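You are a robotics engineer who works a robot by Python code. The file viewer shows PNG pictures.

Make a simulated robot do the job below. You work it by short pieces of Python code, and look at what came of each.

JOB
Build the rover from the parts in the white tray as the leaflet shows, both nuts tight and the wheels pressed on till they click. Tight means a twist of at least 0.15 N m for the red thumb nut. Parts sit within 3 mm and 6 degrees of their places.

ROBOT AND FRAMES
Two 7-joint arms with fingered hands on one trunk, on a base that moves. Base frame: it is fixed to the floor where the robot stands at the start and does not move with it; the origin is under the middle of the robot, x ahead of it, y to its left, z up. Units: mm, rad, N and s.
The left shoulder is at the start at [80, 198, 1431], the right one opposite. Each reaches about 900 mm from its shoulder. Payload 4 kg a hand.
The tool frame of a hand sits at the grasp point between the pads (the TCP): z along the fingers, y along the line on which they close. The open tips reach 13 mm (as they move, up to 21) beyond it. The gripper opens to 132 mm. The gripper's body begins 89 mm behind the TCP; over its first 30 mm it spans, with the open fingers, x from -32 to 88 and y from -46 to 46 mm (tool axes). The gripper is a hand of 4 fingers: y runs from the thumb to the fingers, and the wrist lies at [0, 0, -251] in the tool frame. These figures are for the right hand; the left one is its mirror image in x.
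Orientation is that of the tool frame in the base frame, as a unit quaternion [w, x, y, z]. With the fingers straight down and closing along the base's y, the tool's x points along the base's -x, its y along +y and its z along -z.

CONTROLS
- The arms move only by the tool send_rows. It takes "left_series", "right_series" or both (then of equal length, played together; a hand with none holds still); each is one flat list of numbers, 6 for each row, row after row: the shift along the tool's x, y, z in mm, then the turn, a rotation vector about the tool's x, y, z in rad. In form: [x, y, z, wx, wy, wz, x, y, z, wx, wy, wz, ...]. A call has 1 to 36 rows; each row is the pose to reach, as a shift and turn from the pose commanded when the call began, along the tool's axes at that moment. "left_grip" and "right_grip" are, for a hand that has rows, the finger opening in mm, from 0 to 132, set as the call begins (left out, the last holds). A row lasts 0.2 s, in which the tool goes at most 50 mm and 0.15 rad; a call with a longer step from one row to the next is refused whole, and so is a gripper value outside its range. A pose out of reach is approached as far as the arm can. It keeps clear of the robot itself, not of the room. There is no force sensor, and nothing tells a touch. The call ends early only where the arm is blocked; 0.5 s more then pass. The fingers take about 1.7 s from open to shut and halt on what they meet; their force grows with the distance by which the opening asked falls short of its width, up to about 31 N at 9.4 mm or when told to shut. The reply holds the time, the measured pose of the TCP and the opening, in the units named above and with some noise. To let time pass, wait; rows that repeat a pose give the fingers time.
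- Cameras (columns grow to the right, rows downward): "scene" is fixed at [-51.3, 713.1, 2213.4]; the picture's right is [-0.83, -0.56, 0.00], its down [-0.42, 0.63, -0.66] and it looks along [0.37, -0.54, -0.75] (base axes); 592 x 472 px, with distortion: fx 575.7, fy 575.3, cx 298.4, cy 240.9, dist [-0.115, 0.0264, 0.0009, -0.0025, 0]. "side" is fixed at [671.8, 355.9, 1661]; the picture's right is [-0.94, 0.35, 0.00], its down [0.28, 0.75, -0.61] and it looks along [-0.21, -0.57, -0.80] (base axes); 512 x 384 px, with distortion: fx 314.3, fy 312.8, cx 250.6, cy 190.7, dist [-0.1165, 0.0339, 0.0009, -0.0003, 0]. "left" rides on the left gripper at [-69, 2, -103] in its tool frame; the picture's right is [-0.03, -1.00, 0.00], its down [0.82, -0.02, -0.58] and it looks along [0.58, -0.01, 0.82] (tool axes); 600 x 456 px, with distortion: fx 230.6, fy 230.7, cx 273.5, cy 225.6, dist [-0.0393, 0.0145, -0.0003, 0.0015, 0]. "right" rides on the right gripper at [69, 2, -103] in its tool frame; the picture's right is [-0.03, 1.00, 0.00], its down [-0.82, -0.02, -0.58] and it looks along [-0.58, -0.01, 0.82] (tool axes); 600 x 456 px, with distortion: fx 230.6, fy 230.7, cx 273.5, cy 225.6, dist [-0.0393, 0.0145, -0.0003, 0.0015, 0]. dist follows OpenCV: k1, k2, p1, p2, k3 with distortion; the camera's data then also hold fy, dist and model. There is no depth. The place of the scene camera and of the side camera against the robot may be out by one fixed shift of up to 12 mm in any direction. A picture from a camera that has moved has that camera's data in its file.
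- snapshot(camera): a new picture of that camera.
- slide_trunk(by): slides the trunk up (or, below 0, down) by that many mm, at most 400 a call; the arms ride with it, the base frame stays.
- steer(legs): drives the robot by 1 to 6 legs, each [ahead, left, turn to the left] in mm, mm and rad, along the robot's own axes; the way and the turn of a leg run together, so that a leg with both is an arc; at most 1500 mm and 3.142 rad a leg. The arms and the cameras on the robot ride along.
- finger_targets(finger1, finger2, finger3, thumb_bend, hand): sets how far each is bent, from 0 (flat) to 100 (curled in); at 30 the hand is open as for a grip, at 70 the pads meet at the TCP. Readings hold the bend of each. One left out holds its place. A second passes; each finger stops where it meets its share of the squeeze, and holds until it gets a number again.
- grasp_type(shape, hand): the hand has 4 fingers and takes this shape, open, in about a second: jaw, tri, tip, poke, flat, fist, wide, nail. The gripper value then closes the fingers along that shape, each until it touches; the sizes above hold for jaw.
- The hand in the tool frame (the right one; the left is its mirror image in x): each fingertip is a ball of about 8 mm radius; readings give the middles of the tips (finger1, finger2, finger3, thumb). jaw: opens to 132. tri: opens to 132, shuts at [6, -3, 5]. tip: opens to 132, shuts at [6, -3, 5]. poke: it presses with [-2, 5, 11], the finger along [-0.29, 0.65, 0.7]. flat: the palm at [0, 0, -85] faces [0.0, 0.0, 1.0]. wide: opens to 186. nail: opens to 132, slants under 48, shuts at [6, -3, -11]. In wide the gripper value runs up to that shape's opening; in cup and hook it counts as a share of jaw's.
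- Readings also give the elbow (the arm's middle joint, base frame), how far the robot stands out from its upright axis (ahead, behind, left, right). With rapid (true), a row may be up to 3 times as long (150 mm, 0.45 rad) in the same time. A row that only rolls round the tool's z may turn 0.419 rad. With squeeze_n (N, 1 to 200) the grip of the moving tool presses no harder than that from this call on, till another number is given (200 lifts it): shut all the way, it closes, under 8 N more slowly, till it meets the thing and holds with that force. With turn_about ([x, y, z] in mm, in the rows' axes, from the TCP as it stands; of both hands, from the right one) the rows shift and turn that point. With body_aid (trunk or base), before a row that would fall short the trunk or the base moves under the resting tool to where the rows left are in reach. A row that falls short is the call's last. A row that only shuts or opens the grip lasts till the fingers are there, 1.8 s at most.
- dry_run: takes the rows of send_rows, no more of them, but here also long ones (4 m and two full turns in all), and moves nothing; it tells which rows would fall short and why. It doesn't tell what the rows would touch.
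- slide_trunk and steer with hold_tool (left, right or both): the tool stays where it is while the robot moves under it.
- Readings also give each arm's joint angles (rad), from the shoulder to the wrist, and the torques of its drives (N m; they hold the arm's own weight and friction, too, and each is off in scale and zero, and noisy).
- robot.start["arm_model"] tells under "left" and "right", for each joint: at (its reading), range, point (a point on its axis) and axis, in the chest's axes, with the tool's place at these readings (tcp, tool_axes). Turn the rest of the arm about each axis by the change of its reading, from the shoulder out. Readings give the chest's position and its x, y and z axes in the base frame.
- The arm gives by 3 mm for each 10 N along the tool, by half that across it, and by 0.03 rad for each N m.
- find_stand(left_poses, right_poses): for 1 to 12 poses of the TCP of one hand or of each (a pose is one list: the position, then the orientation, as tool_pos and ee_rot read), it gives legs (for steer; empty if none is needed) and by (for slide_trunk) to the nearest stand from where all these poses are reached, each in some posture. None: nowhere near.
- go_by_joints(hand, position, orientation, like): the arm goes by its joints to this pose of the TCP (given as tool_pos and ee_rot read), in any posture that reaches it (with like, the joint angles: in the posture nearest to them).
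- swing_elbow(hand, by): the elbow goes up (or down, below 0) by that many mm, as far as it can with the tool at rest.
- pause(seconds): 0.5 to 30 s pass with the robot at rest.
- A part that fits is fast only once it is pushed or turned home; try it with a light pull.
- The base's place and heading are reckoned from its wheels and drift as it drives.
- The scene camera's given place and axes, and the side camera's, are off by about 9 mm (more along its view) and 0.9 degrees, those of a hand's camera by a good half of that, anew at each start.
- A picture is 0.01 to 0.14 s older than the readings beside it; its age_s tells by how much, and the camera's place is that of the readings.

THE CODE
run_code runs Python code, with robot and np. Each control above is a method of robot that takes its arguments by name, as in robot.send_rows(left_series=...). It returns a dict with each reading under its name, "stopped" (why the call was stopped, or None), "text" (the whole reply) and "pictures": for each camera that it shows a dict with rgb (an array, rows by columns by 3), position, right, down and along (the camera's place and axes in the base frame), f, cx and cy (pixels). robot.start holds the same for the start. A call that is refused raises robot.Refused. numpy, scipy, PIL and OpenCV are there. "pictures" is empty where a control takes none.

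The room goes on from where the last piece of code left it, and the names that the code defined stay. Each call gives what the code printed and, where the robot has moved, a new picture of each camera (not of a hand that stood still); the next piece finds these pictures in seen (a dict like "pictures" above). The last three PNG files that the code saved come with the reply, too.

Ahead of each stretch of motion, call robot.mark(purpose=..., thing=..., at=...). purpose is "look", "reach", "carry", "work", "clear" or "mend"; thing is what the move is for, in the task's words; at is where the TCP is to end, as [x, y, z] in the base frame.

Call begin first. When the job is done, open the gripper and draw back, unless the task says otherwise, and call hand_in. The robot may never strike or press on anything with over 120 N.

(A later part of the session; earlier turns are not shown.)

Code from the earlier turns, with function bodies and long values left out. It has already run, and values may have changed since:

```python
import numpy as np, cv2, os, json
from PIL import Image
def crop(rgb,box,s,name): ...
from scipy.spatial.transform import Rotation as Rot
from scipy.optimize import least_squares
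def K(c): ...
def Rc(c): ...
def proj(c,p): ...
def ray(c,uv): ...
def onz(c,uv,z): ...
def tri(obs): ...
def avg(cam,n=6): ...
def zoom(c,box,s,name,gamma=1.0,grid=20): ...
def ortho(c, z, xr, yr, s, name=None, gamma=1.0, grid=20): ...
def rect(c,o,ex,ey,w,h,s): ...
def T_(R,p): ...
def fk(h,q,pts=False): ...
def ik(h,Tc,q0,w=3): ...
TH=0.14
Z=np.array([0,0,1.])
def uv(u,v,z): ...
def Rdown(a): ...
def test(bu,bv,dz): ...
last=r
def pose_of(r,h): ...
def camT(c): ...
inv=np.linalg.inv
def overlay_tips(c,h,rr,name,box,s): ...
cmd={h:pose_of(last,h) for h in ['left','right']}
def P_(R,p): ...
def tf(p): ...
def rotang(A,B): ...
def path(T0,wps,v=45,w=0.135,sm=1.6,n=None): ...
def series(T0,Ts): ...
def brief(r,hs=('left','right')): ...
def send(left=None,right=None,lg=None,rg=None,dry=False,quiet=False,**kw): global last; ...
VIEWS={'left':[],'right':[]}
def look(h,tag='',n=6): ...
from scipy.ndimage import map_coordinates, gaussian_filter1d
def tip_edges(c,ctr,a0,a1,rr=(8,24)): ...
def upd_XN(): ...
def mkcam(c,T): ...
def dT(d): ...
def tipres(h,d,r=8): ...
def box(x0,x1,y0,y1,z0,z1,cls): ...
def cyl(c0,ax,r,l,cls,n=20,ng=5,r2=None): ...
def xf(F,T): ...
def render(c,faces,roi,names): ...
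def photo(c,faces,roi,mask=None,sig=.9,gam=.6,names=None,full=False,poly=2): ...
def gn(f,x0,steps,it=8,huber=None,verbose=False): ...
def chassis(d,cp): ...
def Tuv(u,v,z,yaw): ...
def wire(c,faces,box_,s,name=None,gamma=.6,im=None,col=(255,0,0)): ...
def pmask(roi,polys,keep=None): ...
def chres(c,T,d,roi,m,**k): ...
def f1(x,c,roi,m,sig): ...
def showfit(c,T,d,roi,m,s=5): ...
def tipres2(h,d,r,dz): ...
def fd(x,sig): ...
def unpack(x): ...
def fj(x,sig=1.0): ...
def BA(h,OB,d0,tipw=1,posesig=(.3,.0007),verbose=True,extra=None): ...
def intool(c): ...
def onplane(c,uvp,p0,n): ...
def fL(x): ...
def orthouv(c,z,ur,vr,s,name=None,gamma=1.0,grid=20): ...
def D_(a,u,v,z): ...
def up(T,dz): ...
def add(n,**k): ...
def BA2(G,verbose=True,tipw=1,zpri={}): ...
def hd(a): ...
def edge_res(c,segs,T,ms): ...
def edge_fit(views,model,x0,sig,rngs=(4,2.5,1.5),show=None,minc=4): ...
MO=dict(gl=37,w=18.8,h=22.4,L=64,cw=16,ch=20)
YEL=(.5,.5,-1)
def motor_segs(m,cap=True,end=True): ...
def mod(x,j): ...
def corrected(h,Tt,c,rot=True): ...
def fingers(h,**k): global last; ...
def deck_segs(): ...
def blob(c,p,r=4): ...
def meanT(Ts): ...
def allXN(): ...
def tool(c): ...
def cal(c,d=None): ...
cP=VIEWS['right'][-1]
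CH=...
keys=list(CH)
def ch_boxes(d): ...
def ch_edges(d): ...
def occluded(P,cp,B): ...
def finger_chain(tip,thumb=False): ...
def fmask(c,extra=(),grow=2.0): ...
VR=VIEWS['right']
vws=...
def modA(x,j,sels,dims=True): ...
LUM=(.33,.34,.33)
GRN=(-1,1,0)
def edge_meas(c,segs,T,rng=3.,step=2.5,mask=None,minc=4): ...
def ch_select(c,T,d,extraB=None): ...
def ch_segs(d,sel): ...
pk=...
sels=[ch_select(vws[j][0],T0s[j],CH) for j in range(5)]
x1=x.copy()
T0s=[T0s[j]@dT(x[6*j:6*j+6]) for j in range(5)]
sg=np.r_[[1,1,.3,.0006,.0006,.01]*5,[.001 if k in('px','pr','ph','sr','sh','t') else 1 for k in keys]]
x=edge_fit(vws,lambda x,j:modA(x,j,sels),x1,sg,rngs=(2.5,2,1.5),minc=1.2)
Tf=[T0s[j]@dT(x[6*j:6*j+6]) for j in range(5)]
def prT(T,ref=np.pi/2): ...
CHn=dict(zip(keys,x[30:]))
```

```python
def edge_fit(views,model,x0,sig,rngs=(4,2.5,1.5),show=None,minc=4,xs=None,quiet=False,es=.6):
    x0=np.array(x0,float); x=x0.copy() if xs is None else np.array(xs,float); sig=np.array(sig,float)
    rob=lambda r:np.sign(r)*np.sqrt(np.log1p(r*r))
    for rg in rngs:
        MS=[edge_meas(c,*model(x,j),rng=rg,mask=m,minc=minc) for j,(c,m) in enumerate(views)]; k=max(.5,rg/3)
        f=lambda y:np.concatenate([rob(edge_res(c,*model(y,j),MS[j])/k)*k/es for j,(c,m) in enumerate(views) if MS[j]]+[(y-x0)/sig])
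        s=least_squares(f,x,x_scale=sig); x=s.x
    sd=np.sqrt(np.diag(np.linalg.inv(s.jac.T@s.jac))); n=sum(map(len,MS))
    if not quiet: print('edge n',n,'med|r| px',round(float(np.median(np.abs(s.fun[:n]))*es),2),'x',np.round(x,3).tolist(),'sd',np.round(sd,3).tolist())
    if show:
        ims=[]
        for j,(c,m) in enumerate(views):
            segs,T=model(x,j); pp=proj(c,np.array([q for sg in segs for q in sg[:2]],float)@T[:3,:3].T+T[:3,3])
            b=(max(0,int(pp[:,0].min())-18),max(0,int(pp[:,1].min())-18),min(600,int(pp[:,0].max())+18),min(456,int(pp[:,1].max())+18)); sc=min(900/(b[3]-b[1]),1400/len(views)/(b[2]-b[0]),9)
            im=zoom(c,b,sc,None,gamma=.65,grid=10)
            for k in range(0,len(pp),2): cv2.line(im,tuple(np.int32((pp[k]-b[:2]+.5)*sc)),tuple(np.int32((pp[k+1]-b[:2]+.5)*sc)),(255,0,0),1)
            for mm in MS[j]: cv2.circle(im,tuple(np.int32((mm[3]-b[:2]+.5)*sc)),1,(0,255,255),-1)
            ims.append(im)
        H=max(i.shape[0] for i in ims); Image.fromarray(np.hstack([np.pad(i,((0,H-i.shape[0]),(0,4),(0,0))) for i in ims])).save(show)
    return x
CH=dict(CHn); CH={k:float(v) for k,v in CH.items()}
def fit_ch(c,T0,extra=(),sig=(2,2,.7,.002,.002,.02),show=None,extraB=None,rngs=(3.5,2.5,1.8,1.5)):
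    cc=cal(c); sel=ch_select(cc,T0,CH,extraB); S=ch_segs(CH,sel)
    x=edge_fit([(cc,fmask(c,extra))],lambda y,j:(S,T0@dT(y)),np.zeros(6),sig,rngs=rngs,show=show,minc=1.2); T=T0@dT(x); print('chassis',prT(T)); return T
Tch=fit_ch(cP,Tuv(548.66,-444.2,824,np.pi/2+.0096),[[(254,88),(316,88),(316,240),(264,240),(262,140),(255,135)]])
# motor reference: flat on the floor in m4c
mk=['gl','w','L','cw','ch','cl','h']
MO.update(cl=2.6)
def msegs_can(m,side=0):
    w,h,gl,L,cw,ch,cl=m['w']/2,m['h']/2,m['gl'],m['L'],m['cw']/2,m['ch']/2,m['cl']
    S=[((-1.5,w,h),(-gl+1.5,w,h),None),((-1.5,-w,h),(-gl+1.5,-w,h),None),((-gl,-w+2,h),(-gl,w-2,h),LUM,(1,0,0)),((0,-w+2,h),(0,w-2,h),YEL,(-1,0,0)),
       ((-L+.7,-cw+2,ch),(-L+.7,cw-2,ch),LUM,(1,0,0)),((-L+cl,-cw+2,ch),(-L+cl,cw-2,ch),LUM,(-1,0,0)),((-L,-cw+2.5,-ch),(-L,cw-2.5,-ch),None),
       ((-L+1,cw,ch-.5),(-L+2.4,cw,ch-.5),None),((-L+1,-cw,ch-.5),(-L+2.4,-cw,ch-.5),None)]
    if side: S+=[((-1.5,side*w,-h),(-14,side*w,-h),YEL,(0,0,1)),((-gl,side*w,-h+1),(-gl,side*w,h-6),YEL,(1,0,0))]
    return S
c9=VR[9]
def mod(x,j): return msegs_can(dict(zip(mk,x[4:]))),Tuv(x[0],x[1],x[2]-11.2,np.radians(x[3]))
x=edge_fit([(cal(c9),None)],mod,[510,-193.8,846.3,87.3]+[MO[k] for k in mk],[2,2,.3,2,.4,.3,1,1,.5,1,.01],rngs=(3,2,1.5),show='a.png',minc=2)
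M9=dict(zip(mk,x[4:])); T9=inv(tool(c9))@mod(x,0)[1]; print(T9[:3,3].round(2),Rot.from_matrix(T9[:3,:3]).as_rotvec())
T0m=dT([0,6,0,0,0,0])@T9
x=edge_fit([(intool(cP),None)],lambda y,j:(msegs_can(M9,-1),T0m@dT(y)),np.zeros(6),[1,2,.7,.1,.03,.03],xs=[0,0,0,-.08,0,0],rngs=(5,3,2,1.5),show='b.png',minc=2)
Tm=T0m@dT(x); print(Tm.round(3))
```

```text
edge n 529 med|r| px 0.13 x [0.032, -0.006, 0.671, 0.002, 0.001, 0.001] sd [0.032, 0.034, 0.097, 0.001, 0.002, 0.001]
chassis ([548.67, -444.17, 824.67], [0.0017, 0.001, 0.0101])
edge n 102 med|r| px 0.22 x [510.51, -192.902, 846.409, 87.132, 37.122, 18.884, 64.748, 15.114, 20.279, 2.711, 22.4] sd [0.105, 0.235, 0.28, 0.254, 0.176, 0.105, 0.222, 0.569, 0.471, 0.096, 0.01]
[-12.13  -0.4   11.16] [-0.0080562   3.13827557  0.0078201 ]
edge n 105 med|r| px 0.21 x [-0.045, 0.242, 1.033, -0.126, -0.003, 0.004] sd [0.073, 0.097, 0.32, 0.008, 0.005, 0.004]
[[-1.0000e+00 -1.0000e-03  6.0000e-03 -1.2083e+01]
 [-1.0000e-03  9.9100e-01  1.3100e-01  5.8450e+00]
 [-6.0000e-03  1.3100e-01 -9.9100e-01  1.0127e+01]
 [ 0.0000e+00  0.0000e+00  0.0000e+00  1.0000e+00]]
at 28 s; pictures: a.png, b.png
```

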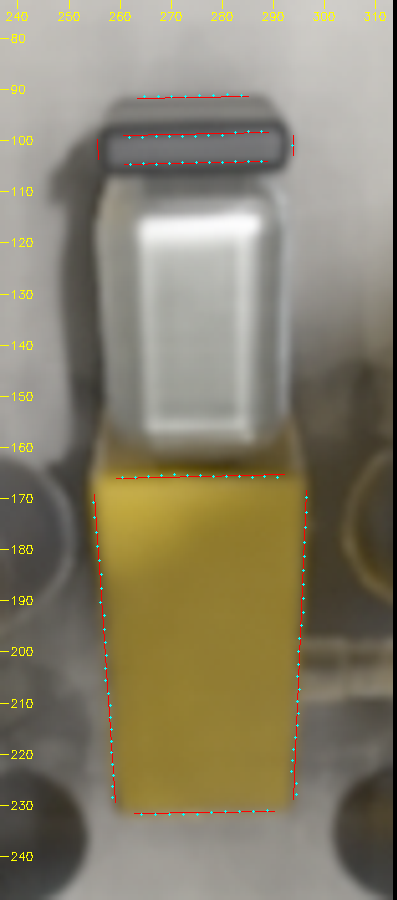

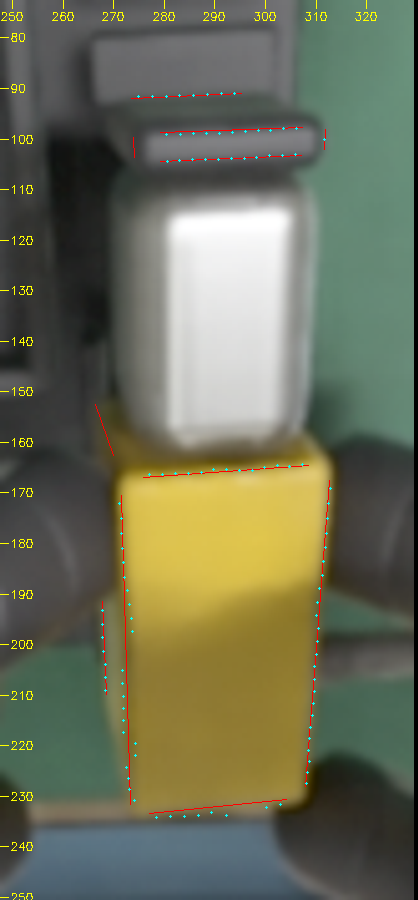

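```python
def clearance(Ttool,tips,B,Tb):
    lo=np.minimum(B[:,0::2],B[:,1::2]); hi=np.maximum(B[:,0::2],B[:,1::2]); out=[]; X=inv(Tb)@Ttool
    for tip in tips:
        ch=finger_chain(tip); rad=[8,10.5,11.5,13]; best=(99,None)
        for k in range(2):
            for t in np.linspace(0,1,12):
                p=X[:3,:3]@(ch[k]*(1-t)+ch[k+1]*t)+X[:3,3]; d=np.linalg.norm(np.maximum(np.maximum(lo-p,p-hi),0),axis=1)-(rad[k]*(1-t)+rad[k+1]*t)
                if d.min()<best[0]: best=(round(float(d.min()),1),int(d.argmin()),p.round(0).tolist())
        out.append(best)
    return out
x=edge_fit([(intool(cP),None)],lambda y,j:(msegs_can(M9,-1),T0m@dT(y)),[0,0,0,-.10,0,0],[1,2,.7,.004,.03,.03],rngs=(3,2,1.5),minc=2)
Tm=T0m@dT(x); print(Tm.round(3))
def level(T):
    x=T[:3,0].copy(); x[2]=0; x/=np.linalg.norm(x); return T_(np.c_[x,np.cross(Z,x),Z],T[:3,3])
def pocket(Tc,sx,sy,dz=0): return Tc@T_(Rot.from_euler('z',0 if sx>0 else np.pi).as_matrix(),[sx*73.6,sy*38.3,11.2+dz])
def rel(h,c,Tt): return cmd[h]@inv(tool(c))@Tt
Tch=level(Tch); Tch[2,3]=824.3
Tt=pocket(Tch,1,1)@inv(Tm); print(tf(Tt[:3,3]))
print(clearance(Tt,last['right_fingertips'],ch_boxes(CH),Tch))
Th=rel('right',cP,up(Tt,10.5))
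r=send(right=path(cmd['right'],[Th],v=8,w=.05))
c=look('right','m4f')
zoom(c,(150,40,360,250),6,'a.png',gamma=.5,grid=10);
```

```text
edge n 103 med|r| px 0.27 x [-0.051, 0.355, 1.253, -0.102, -0.005, 0.002] sd [0.075, 0.111, 0.308, 0.004, 0.005, 0.004]
[[-1.0000e+00 -4.0000e-03  8.0000e-03 -1.2077e+01]
 [-3.0000e-03  9.9400e-01  1.0700e-01  5.9590e+00]
 [-8.0000e-03  1.0700e-01 -9.9400e-01  9.9080e+00]
 [ 0.0000e+00  0.0000e+00  0.0000e+00  1.0000e+00]]
[ 516.77394018 -382.86490542  844.80745417]
[(1.8, 17, [44.0, 52.0, 17.0]), (2.2, 17, [80.0, 52.0, 17.0]), (3.9, 23, [79.0, 1.0, 25.0]), (1.4, 23, [44.0, 8.0, 29.0])]
right uvz [ 516.5 -383.   856.3] meas-cmd [-2.2 -1.2  1.4] [-0.002  0.002 -0.002] open 15.0 q [-0.05, -0.32, 0.7, 1.24, 2.39, 2.15, -0.7] tau [-0.88, 6.81, 9.11, 6.29, -0.05, -0.08, 0.0]
t 29.7 stopped None [] trunk [-832.0, 8.0]
at 30 s; pictures: scene, right, side, a.png
```

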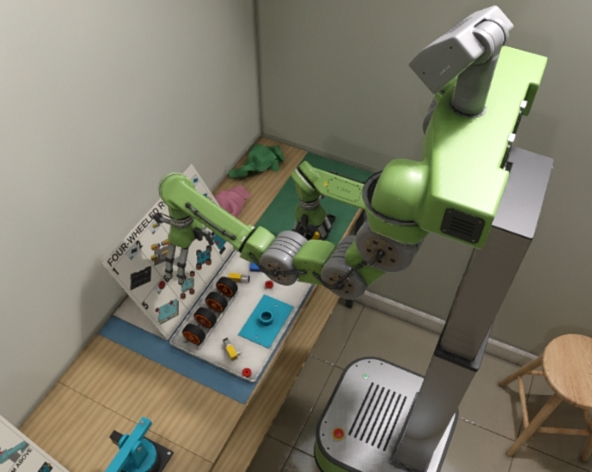

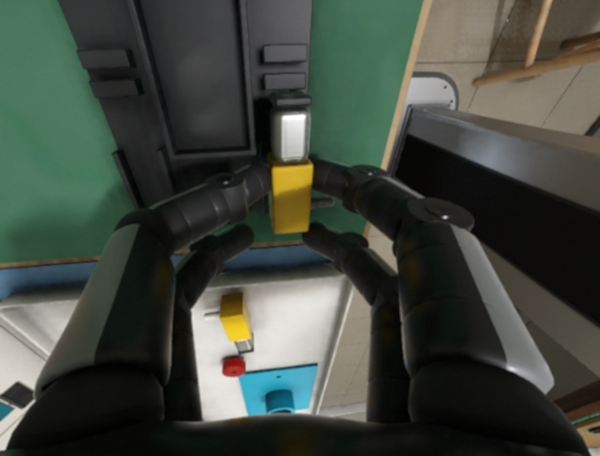

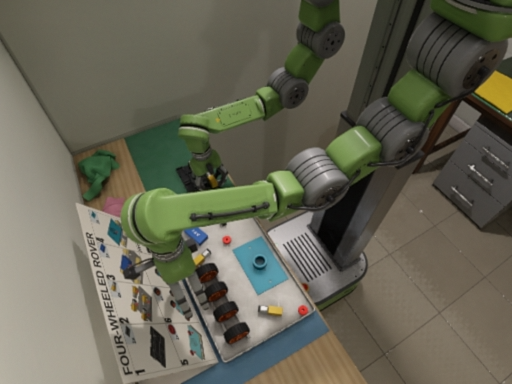

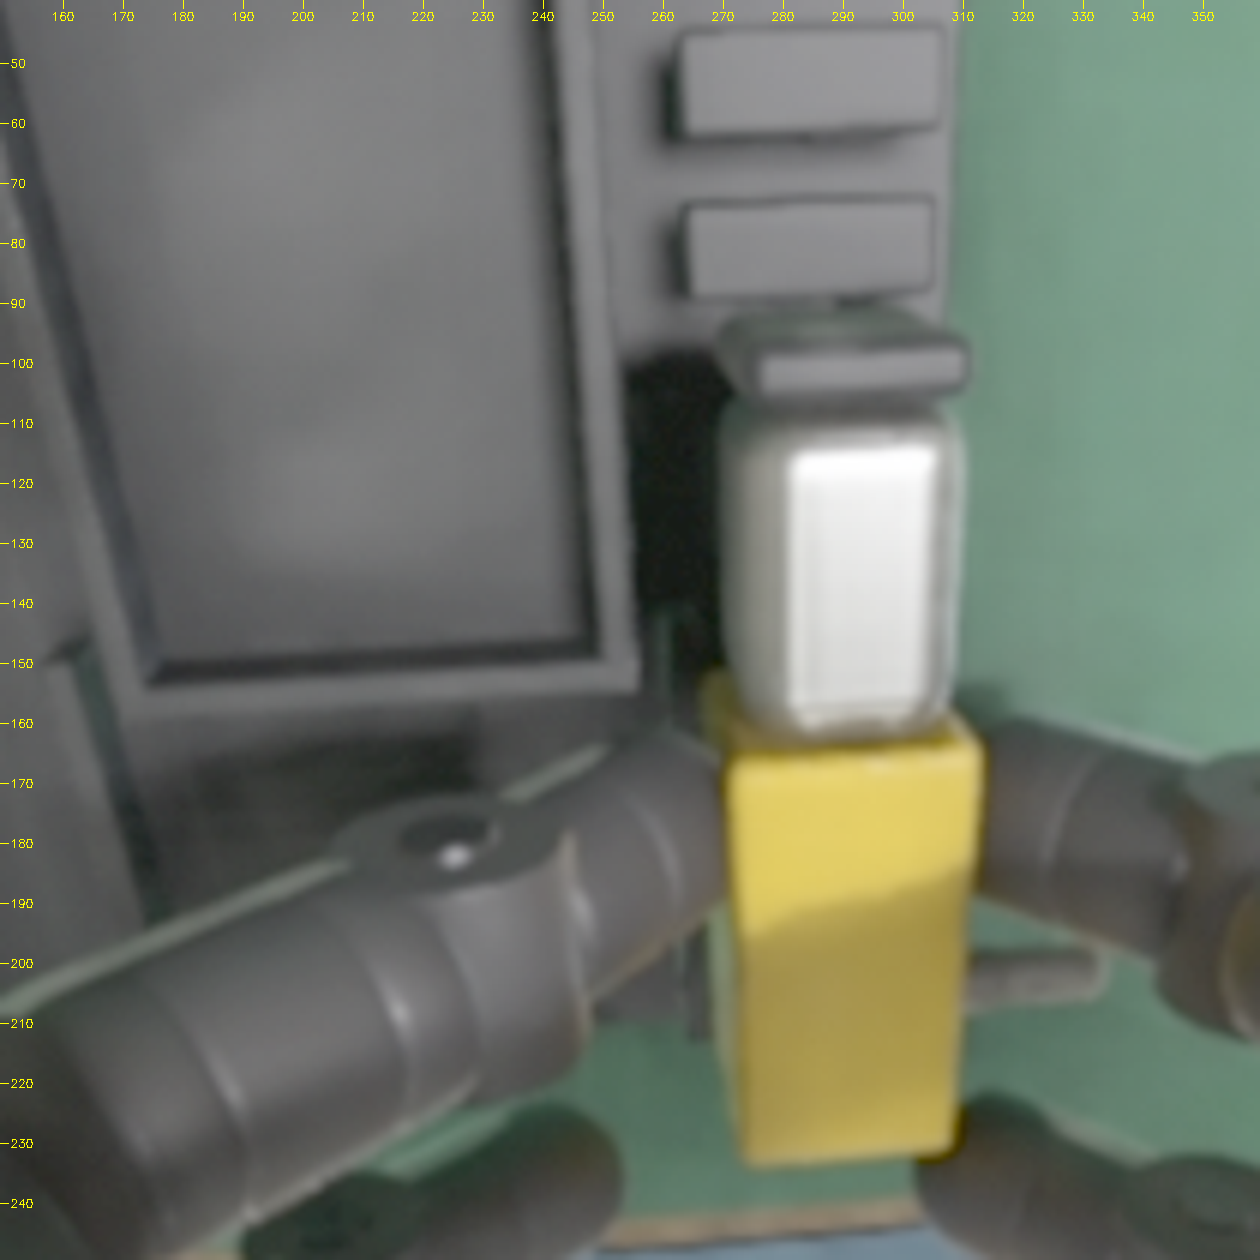

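```python
cQ=VR[-1]
MM=[[(254,89),(316,89),(316,240),(264,240),(262,140),(252,135),(250,96)]]
Tch=fit_ch(cQ,Tch,MM,show='a.png')
x=edge_fit([(intool(cQ),None)],lambda y,j:(msegs_can(M9,-1),Tm@dT(y)),np.zeros(6),[1,1,.5,.004,.02,.02],rngs=(2,1.5),minc=2,show='b.png')
Tm=Tm@dT(x)
def resid(Tgoal,Tnow):
    E=inv(Tgoal)@Tnow; mid=E@np.array([-32,0,-11.2,1]); print('off (goal frame) origin',E[:3,3].round(2),'bottom mid',(mid[:3]-[-32,0,-11.2]).round(2),'rot',Rot.from_matrix(E[:3,:3]).as_rotvec().round(4))
resid(pocket(Tch,1,1),tool(cQ)@Tm)
```

```text
edge n 669 med|r| px 0.23 x [-0.2, -0.146, 0.45, 0.002, -0.0, -0.0] sd [0.022, 0.023, 0.072, 0.001, 0.001, 0.001]
chassis ([548.81, -444.37, 824.75], [0.0022, -0.0004, 0.0098])
edge n 98 med|r| px 0.22 x [0.587, 0.459, -0.245, -0.002, -0.027, 0.005] sd [0.087, 0.137, 0.188, 0.004, 0.005, 0.005]
off (goal frame) origin [ 0.99  0.31 10.21] bottom mid [1.28 0.1  9.43] rot [-0.0045 -0.0247  0.0053]
at 30 s; pictures: a.png, b.png
```

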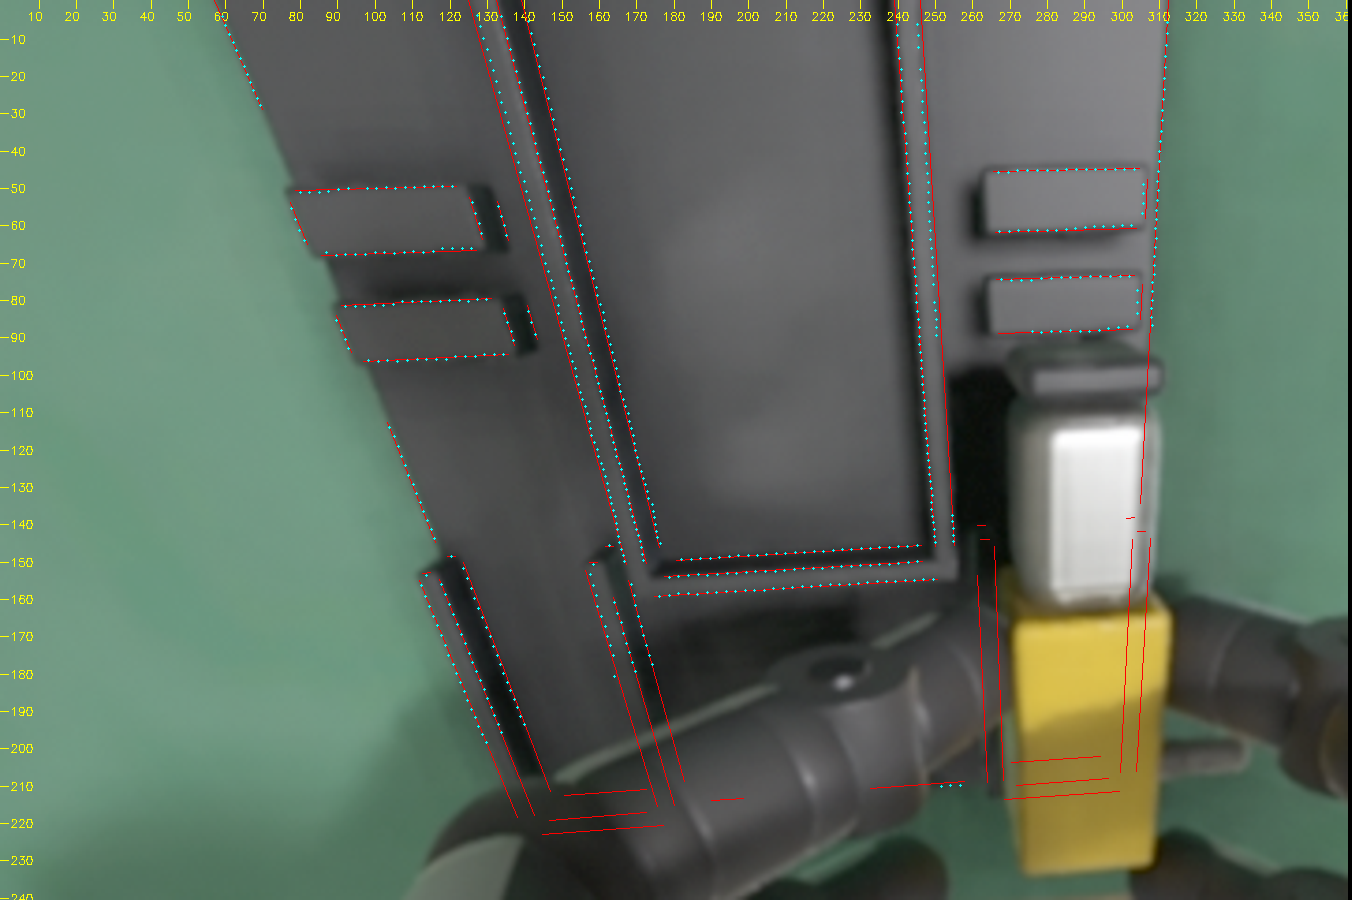

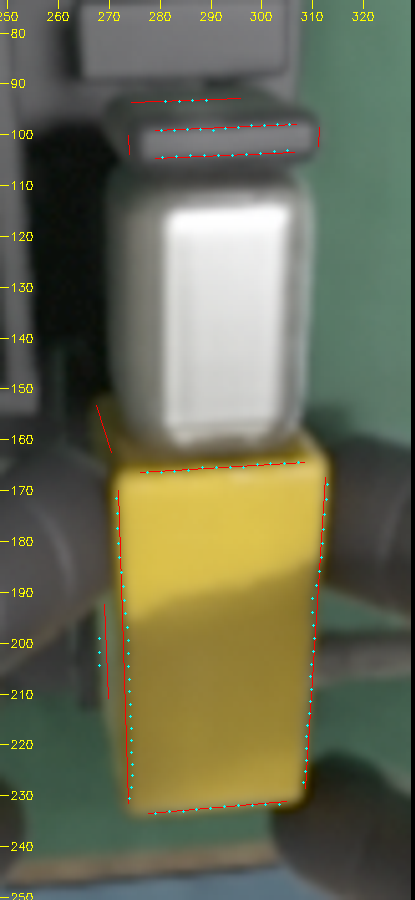

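```python
def shift(T,du=0,dv=0,dz=0): T=T.copy(); T[:3,3]+=uv(du,dv,dz); return T
Tm=Tm@inv(dT(x))
T0=cmd['right']
r=send(right=path(T0,[(shift(T0,-.1,-.3,-2),3),(shift(T0,-.1,-.3,-10.3),3)]))
c=look('right','m4g')
zoom(c,(150,20,360,250),5,'a.png',gamma=.5,grid=10)
Tc2=fit_ch(c,Tch,MM); resid(pocket(Tc2,1,1),tool(c)@Tm)
```

```text
right uvz [ 517.3 -383.4  845.1] meas-cmd [-1.4 -1.3  0.5] [-0.002  0.002 -0.002] open 15.0 q [-0.05, -0.3, 0.68, 1.23, 2.41, 2.11, -0.68] tau [-0.65, 7.13, 8.78, 6.2, -0.01, -0.08, -0.01]
t 31.0 stopped None [] trunk [-832.0, 8.0]
edge n 673 med|r| px 0.24 x [-0.224, -0.844, 0.498, 0.003, -0.0, -0.001] sd [0.02, 0.021, 0.061, 0.001, 0.001, 0.0]
chassis ([549.66, -444.58, 825.25], [0.0056, -0.0008, 0.0087])
off (goal frame) origin [ 0.26  0.79 -0.67] bottom mid [ 0.22  0.64 -0.54] rot [-0.0065  0.004   0.0024]
at 31 s; pictures: scene, right, side, a.png
```

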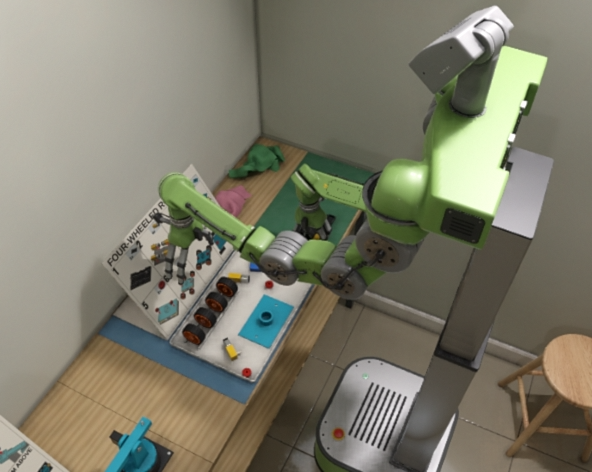

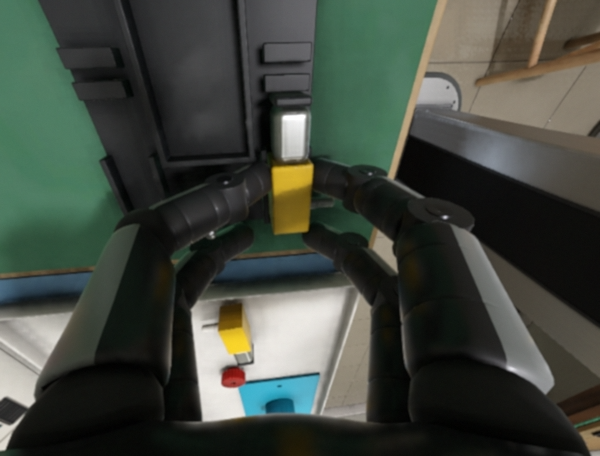

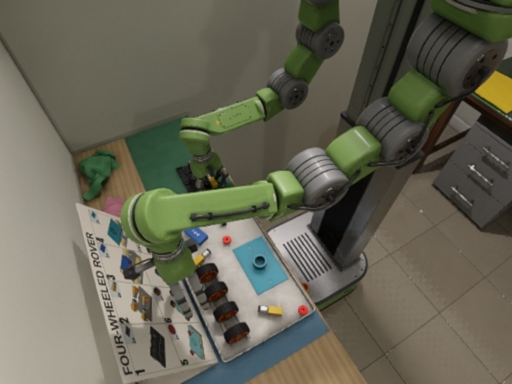

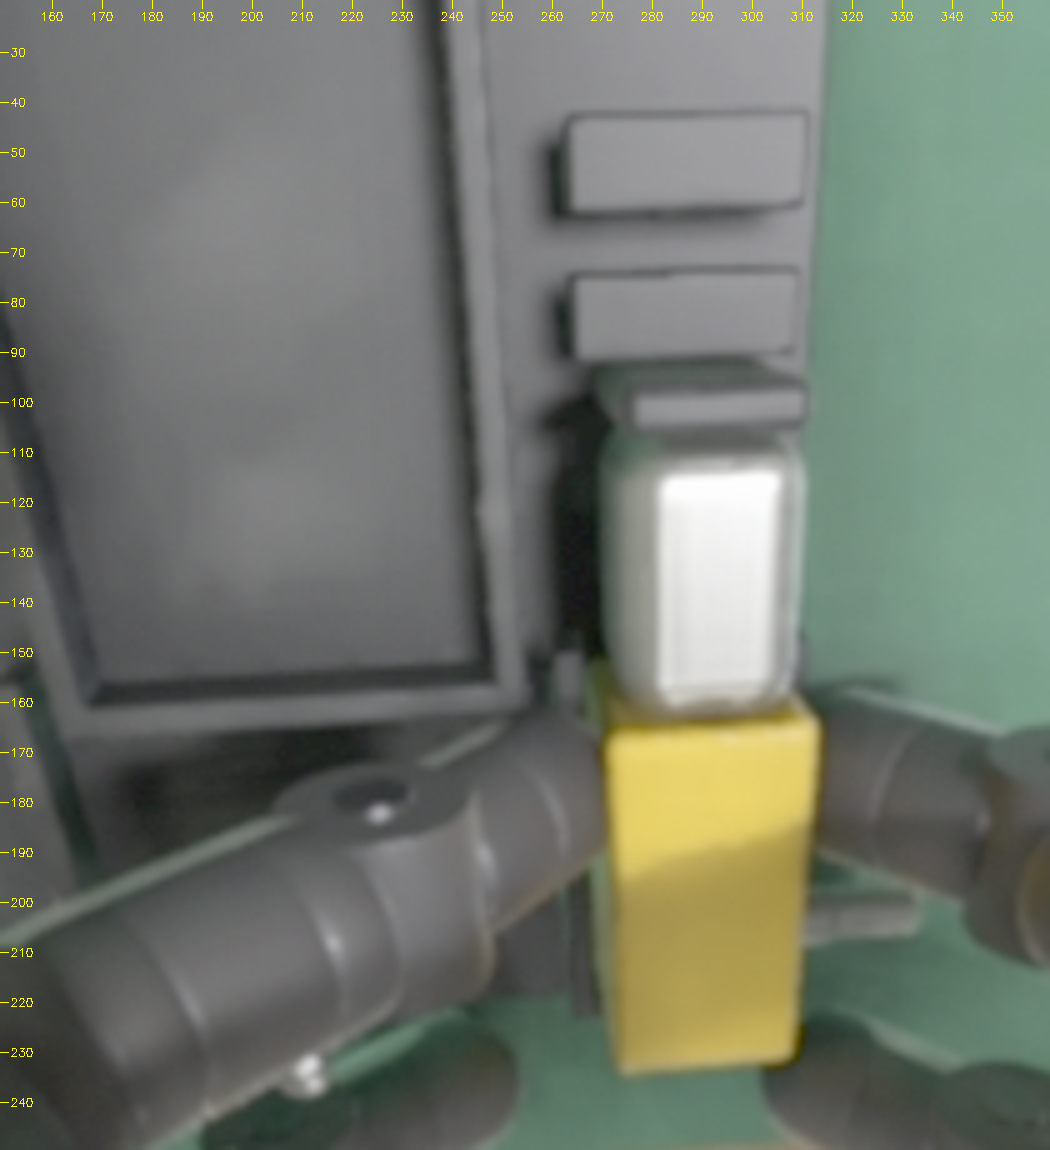

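```python
T0=cmd['right']
robot.mark(purpose='work',thing='motor',at=list(up(T0,-1.5)[:3,3]))
r=send(right=[up(T0,-1.5),up(T0,-1.5)])
robot.mark(purpose='clear',thing='motor',at=list(up(T0,40)[:3,3]))
r=send(right=[T0,T0,T0]+path(T0,[up(T0,22)],v=10),rg=34); print(r['right_fingertips'])
c=look('right','m4h'); zoom(c,(100,20,400,260),4,'a.png',gamma=.5,grid=10)
ERR={'right':np.array([-1.8,-.5,.6])}
def C_(h,a,u,v,z): e=ERR[h]; return D_(a,u-e[0],v-e[1],z-e[2])
Tg=C_('right',276,547.1,-239,846)
robot.mark(purpose='reach',thing='motor',at=list(Tg[:3,3]))
T0=cmd['right']
r=send(right=path(T0,[(up(T0,22),20),D_(273,535,-300,895),up(Tg,45),(up(Tg,22),14)],v=35),rg=29)
c=look('right','m3a'); print(r['right_fingertips'])
zoom(c,(150,20,400,280),4,'b.png',gamma=.7,grid=10);
```

```text
right uvz [ 518.1 -382.4  844. ] meas-cmd [-0.5 -0.3  0.9] [-0.001  0.    -0.002] open 15.0 q [-0.05, -0.3, 0.67, 1.22, 2.42, 2.1, -0.68] tau [-0.61, 7.55, 9.43, 6.45, -0.1, -0.12, -0.02]
t 31.5 stopped None [] trunk [-832.0, 8.0]
right uvz [ 516.7 -382.4  867.1] meas-cmd [-1.9 -0.3  0.5] [-0.003 -0.004 -0.002] open 35.3 q [-0.05, -0.34, 0.74, 1.25, 2.36, 2.2, -0.74] tau [-1.1, 7.58, 8.78, 5.68, -0.13, 0.06, -0.05]
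t 33.2 stopped None [] trunk [-832.0, 8.0]
[[17.6, 25.0, 5.0], [-18.6, 24.2, 5.1], [-18.1, -24.1, 4.9], [17.9, -25.5, 4.8]]
right uvz [ 547.5 -237.6  868.3] meas-cmd [-1.4  0.9  0.9] [ 0.001  0.004 -0.001] open 28.9 q [-0.42, -0.14, 0.61, 1.2, 2.45, 2.05, -0.37] tau [-0.47, 8.73, 9.64, 6.28, 0.02, -0.19, -0.03]
t 35.4 stopped None [] trunk [-832.0, 8.0]
[[18.1, 21.9, 4.4], [-17.8, 22.5, 5.2], [-17.7, -22.8, 5.1], [17.8, -21.9, 4.7]]
at 35 s; pictures: scene, right, side, a.png, b.png
```

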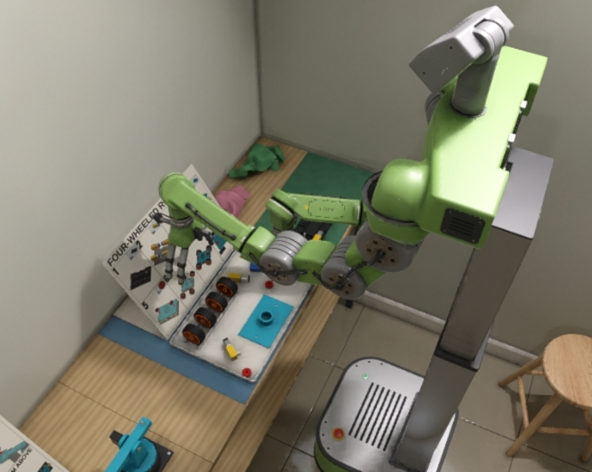

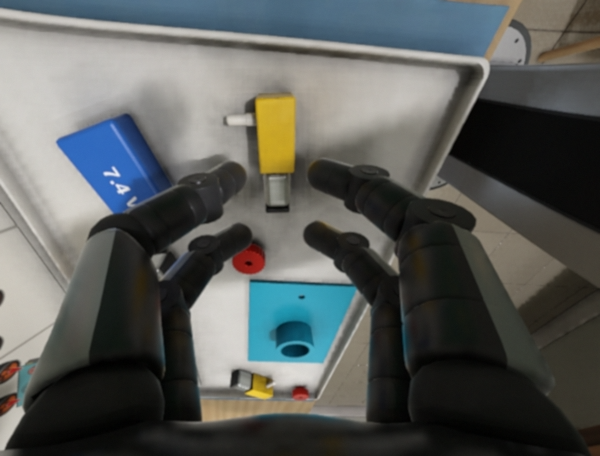

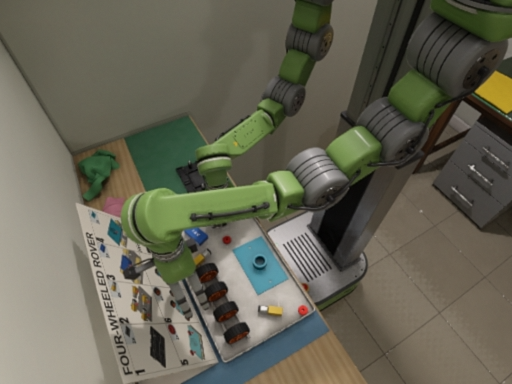

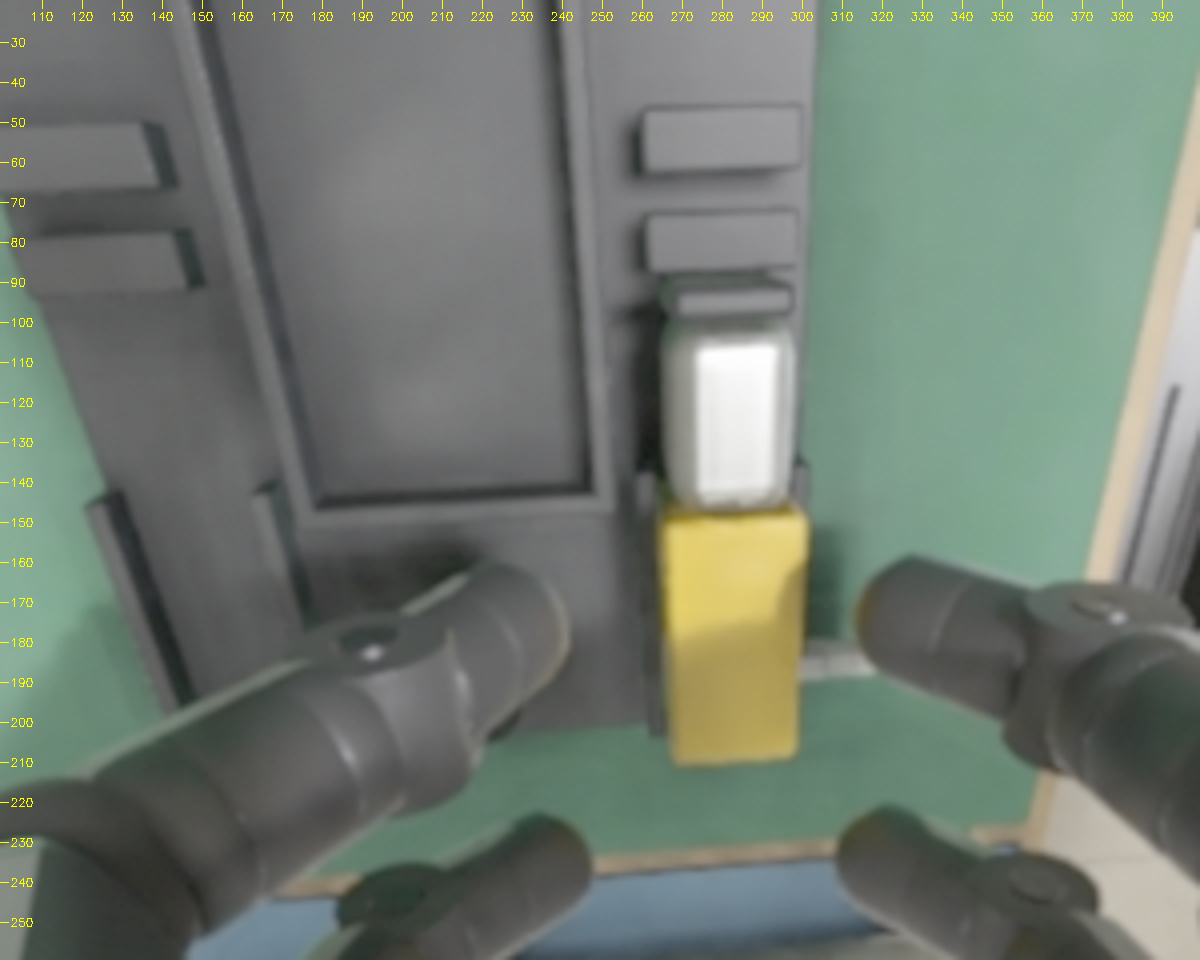

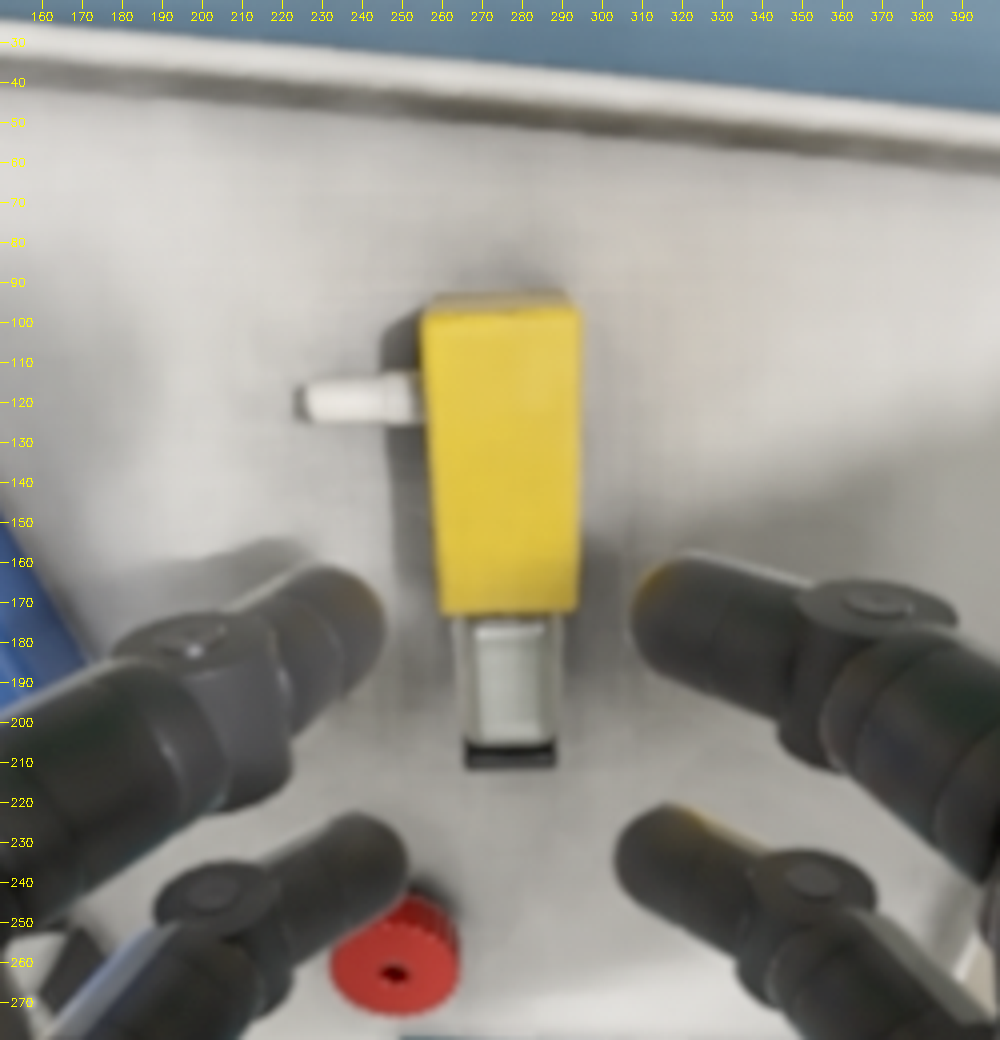

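```python
def msegs_gb(m,side=0):
    w,h,gl,L,cw,ch,cl=m['w']/2,m['h']/2,m['gl'],m['L'],m['cw']/2,m['ch']/2,m['cl']
    S=[((-1.5,w,h),(-gl+1.5,w,h),YEL,(0,-1,0)),((-1.5,-w,h),(-gl+1.5,-w,h),YEL,(0,1,0)),((-gl,-w+2,h),(-gl,w-2,h),YEL,(1,0,0)),((0,-w+2,h),(0,w-2,h),YEL,(-1,0,0)),
       ((-L,-cw+2,ch),(-L,cw-2,ch),None),((-L+.8,cw,ch),(-L+2.4,cw,ch),None),((-L+.8,-cw,ch),(-L+2.4,-cw,ch),None)]
    return S
c=VR[-1]
x=edge_fit([(cal(c),None)],lambda x,j:(msegs_gb(M9),Tuv(x[0],x[1],x[2]-11.2,np.radians(x[3]))),[552.2,-286.7,846.4,276],[2,2,.5,3],rngs=(4,2,1.5),show='a.png',minc=2)
Tmo=Tuv(x[0],x[1],x[2]-11.2,np.radians(x[3]))
Tgrip_gb=T_(np.diag([1,-1,-1.]),[18+30,0,11.0])   # motor in the tool, gearbox toward the camera
Tg=rel('right',c,Tmo@inv(Tgrip_gb)); Tg[:3,:3]=Rdown(TH+np.radians(x[3])); print(tf(Tg[:3,3]),tf(cmd['right'][:3,3]))
r=send(right=path(cmd['right'],[Tg],v=11))
c=look('right','m3b')
r=fingers('right',finger1=70,thumb_bend=70)
c2=look('right','m3c')
Image.fromarray(np.hstack([zoom(x,(190,70,370,290),3.8,None,gamma=.7,grid=10) for x in (c,c2)])).save('b.png')
```

```text
edge n 85 med|r| px 0.12 x [552.951, -287.792, 846.644, 276.443] sd [0.083, 0.091, 0.312, 0.218]
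[ 548.62022918 -240.68455225  845.53515572] [ 548.9 -238.5  867.4]
right uvz [ 547.4 -241.1  847.5] meas-cmd [-1.2 -0.5  2. ] [0.003 0.006 0.001] open 28.9 q [-0.42, -0.12, 0.56, 1.18, 2.5, 1.97, -0.34] tau [-0.46, 9.85, 9.14, 5.85, 0.03, -0.15, 0.02]
t 36.4 stopped None [] trunk [-832.0, 8.0]
right uvz [ 547.4 -239.8  846.6] meas-cmd [-1.2  0.9  1.1] [0.    0.003 0.001] open 14.8 q [-0.42, -0.12, 0.56, 1.18, 2.5, 1.97, -0.34] tau [-0.8, 8.33, 7.94, 4.89, -0.06, 0.2, -0.06]
t 37.7 stopped None [] trunk [-832.0, 8.0]
[[18.3, 21.8, 8.2], [-17.8, 22.5, 5.2], [-17.7, -22.8, 5.1], [17.7, -8.3, 5.4]] [60.0, 61.0, 61.0, 70.0]
at 38 s; pictures: scene, right, side, a.png, b.png
```

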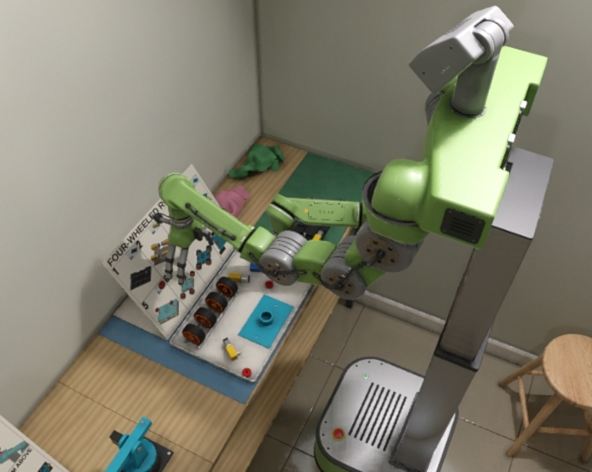

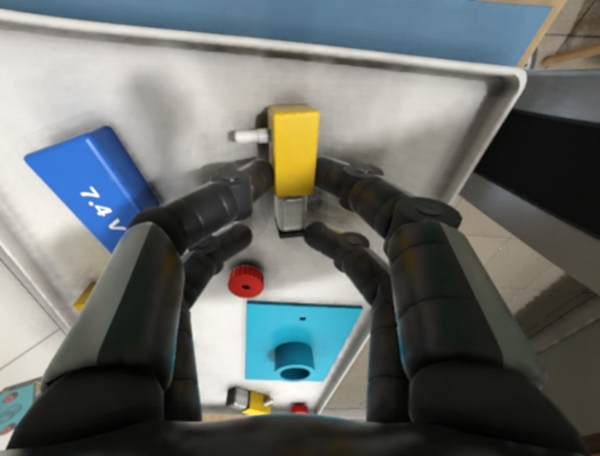

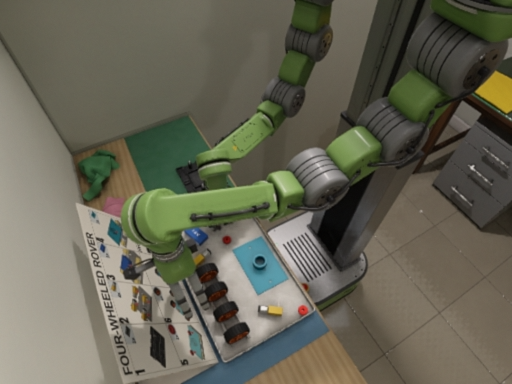

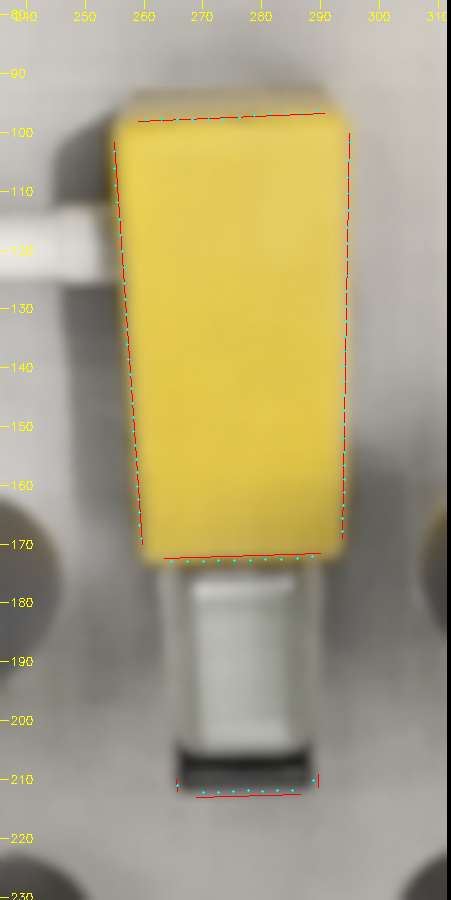

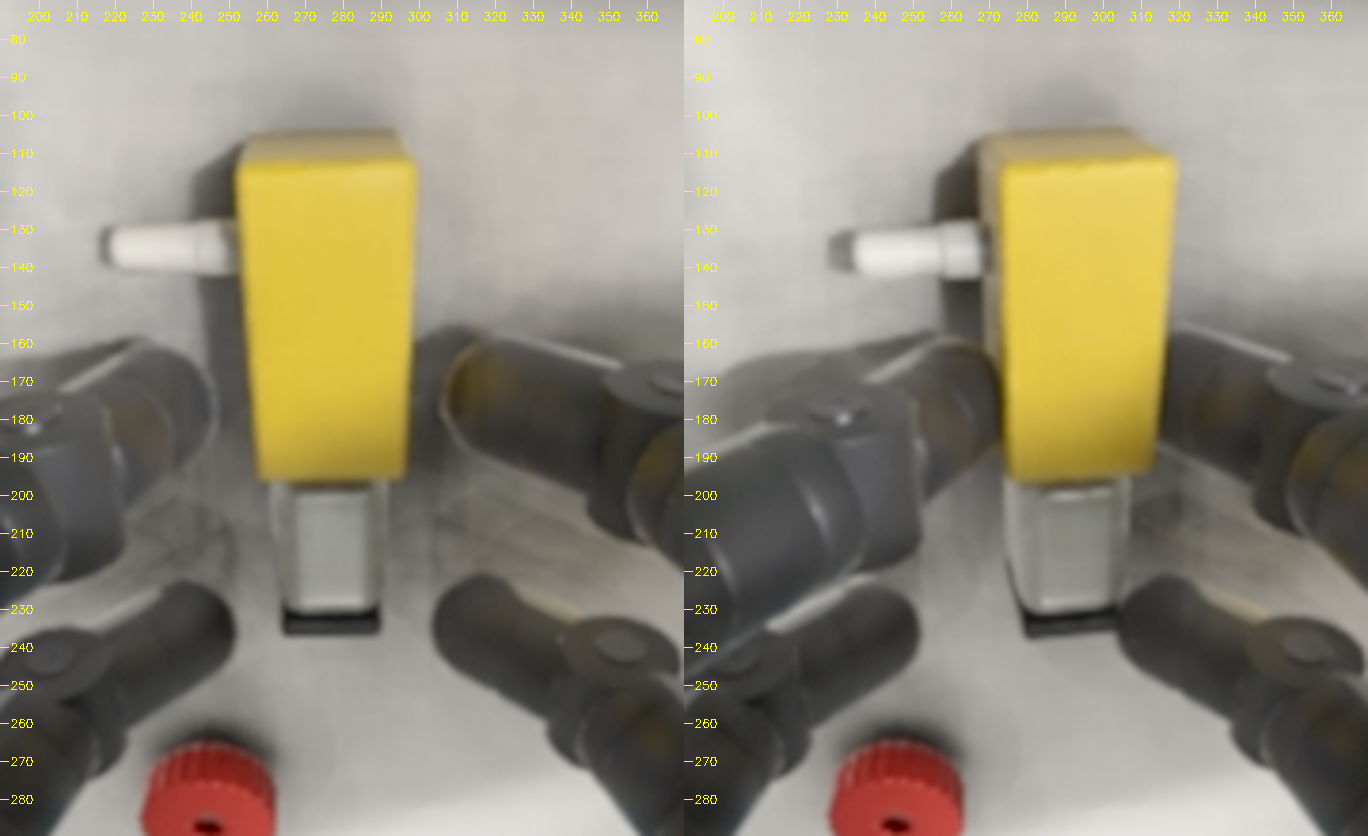

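```python
robot.mark(purpose='reach',thing='motor',at=list(cmd['right'][:3,3]))
r=fingers('right',finger1=73,thumb_bend=66)
c3=look('right','m3d')
Image.fromarray(np.hstack([zoom(x,(190,70,370,290),3.8,None,gamma=.7,grid=10) for x in (c2,c3)])).save('b.png')
```

```text
right uvz [ 547.6 -241.5  845.1] meas-cmd [-1.1 -0.8 -0.4] [0.003 0.006 0.001] open 15.4 q [-0.41, -0.12, 0.55, 1.18, 2.5, 1.97, -0.35] tau [-0.46, 9.43, 8.99, 5.72, -0.19, -0.11, -0.06]
t 39.6 stopped None [] trunk [-832.0, 8.0]
[[17.8, 16.4, 6.7], [-17.9, 23.3, 6.3], [-17.7, -22.8, 5.1], [17.5, -13.5, 6.3]] [64.0, 61.0, 61.0, 66.0]
at 40 s; pictures: scene, side, b.png
```

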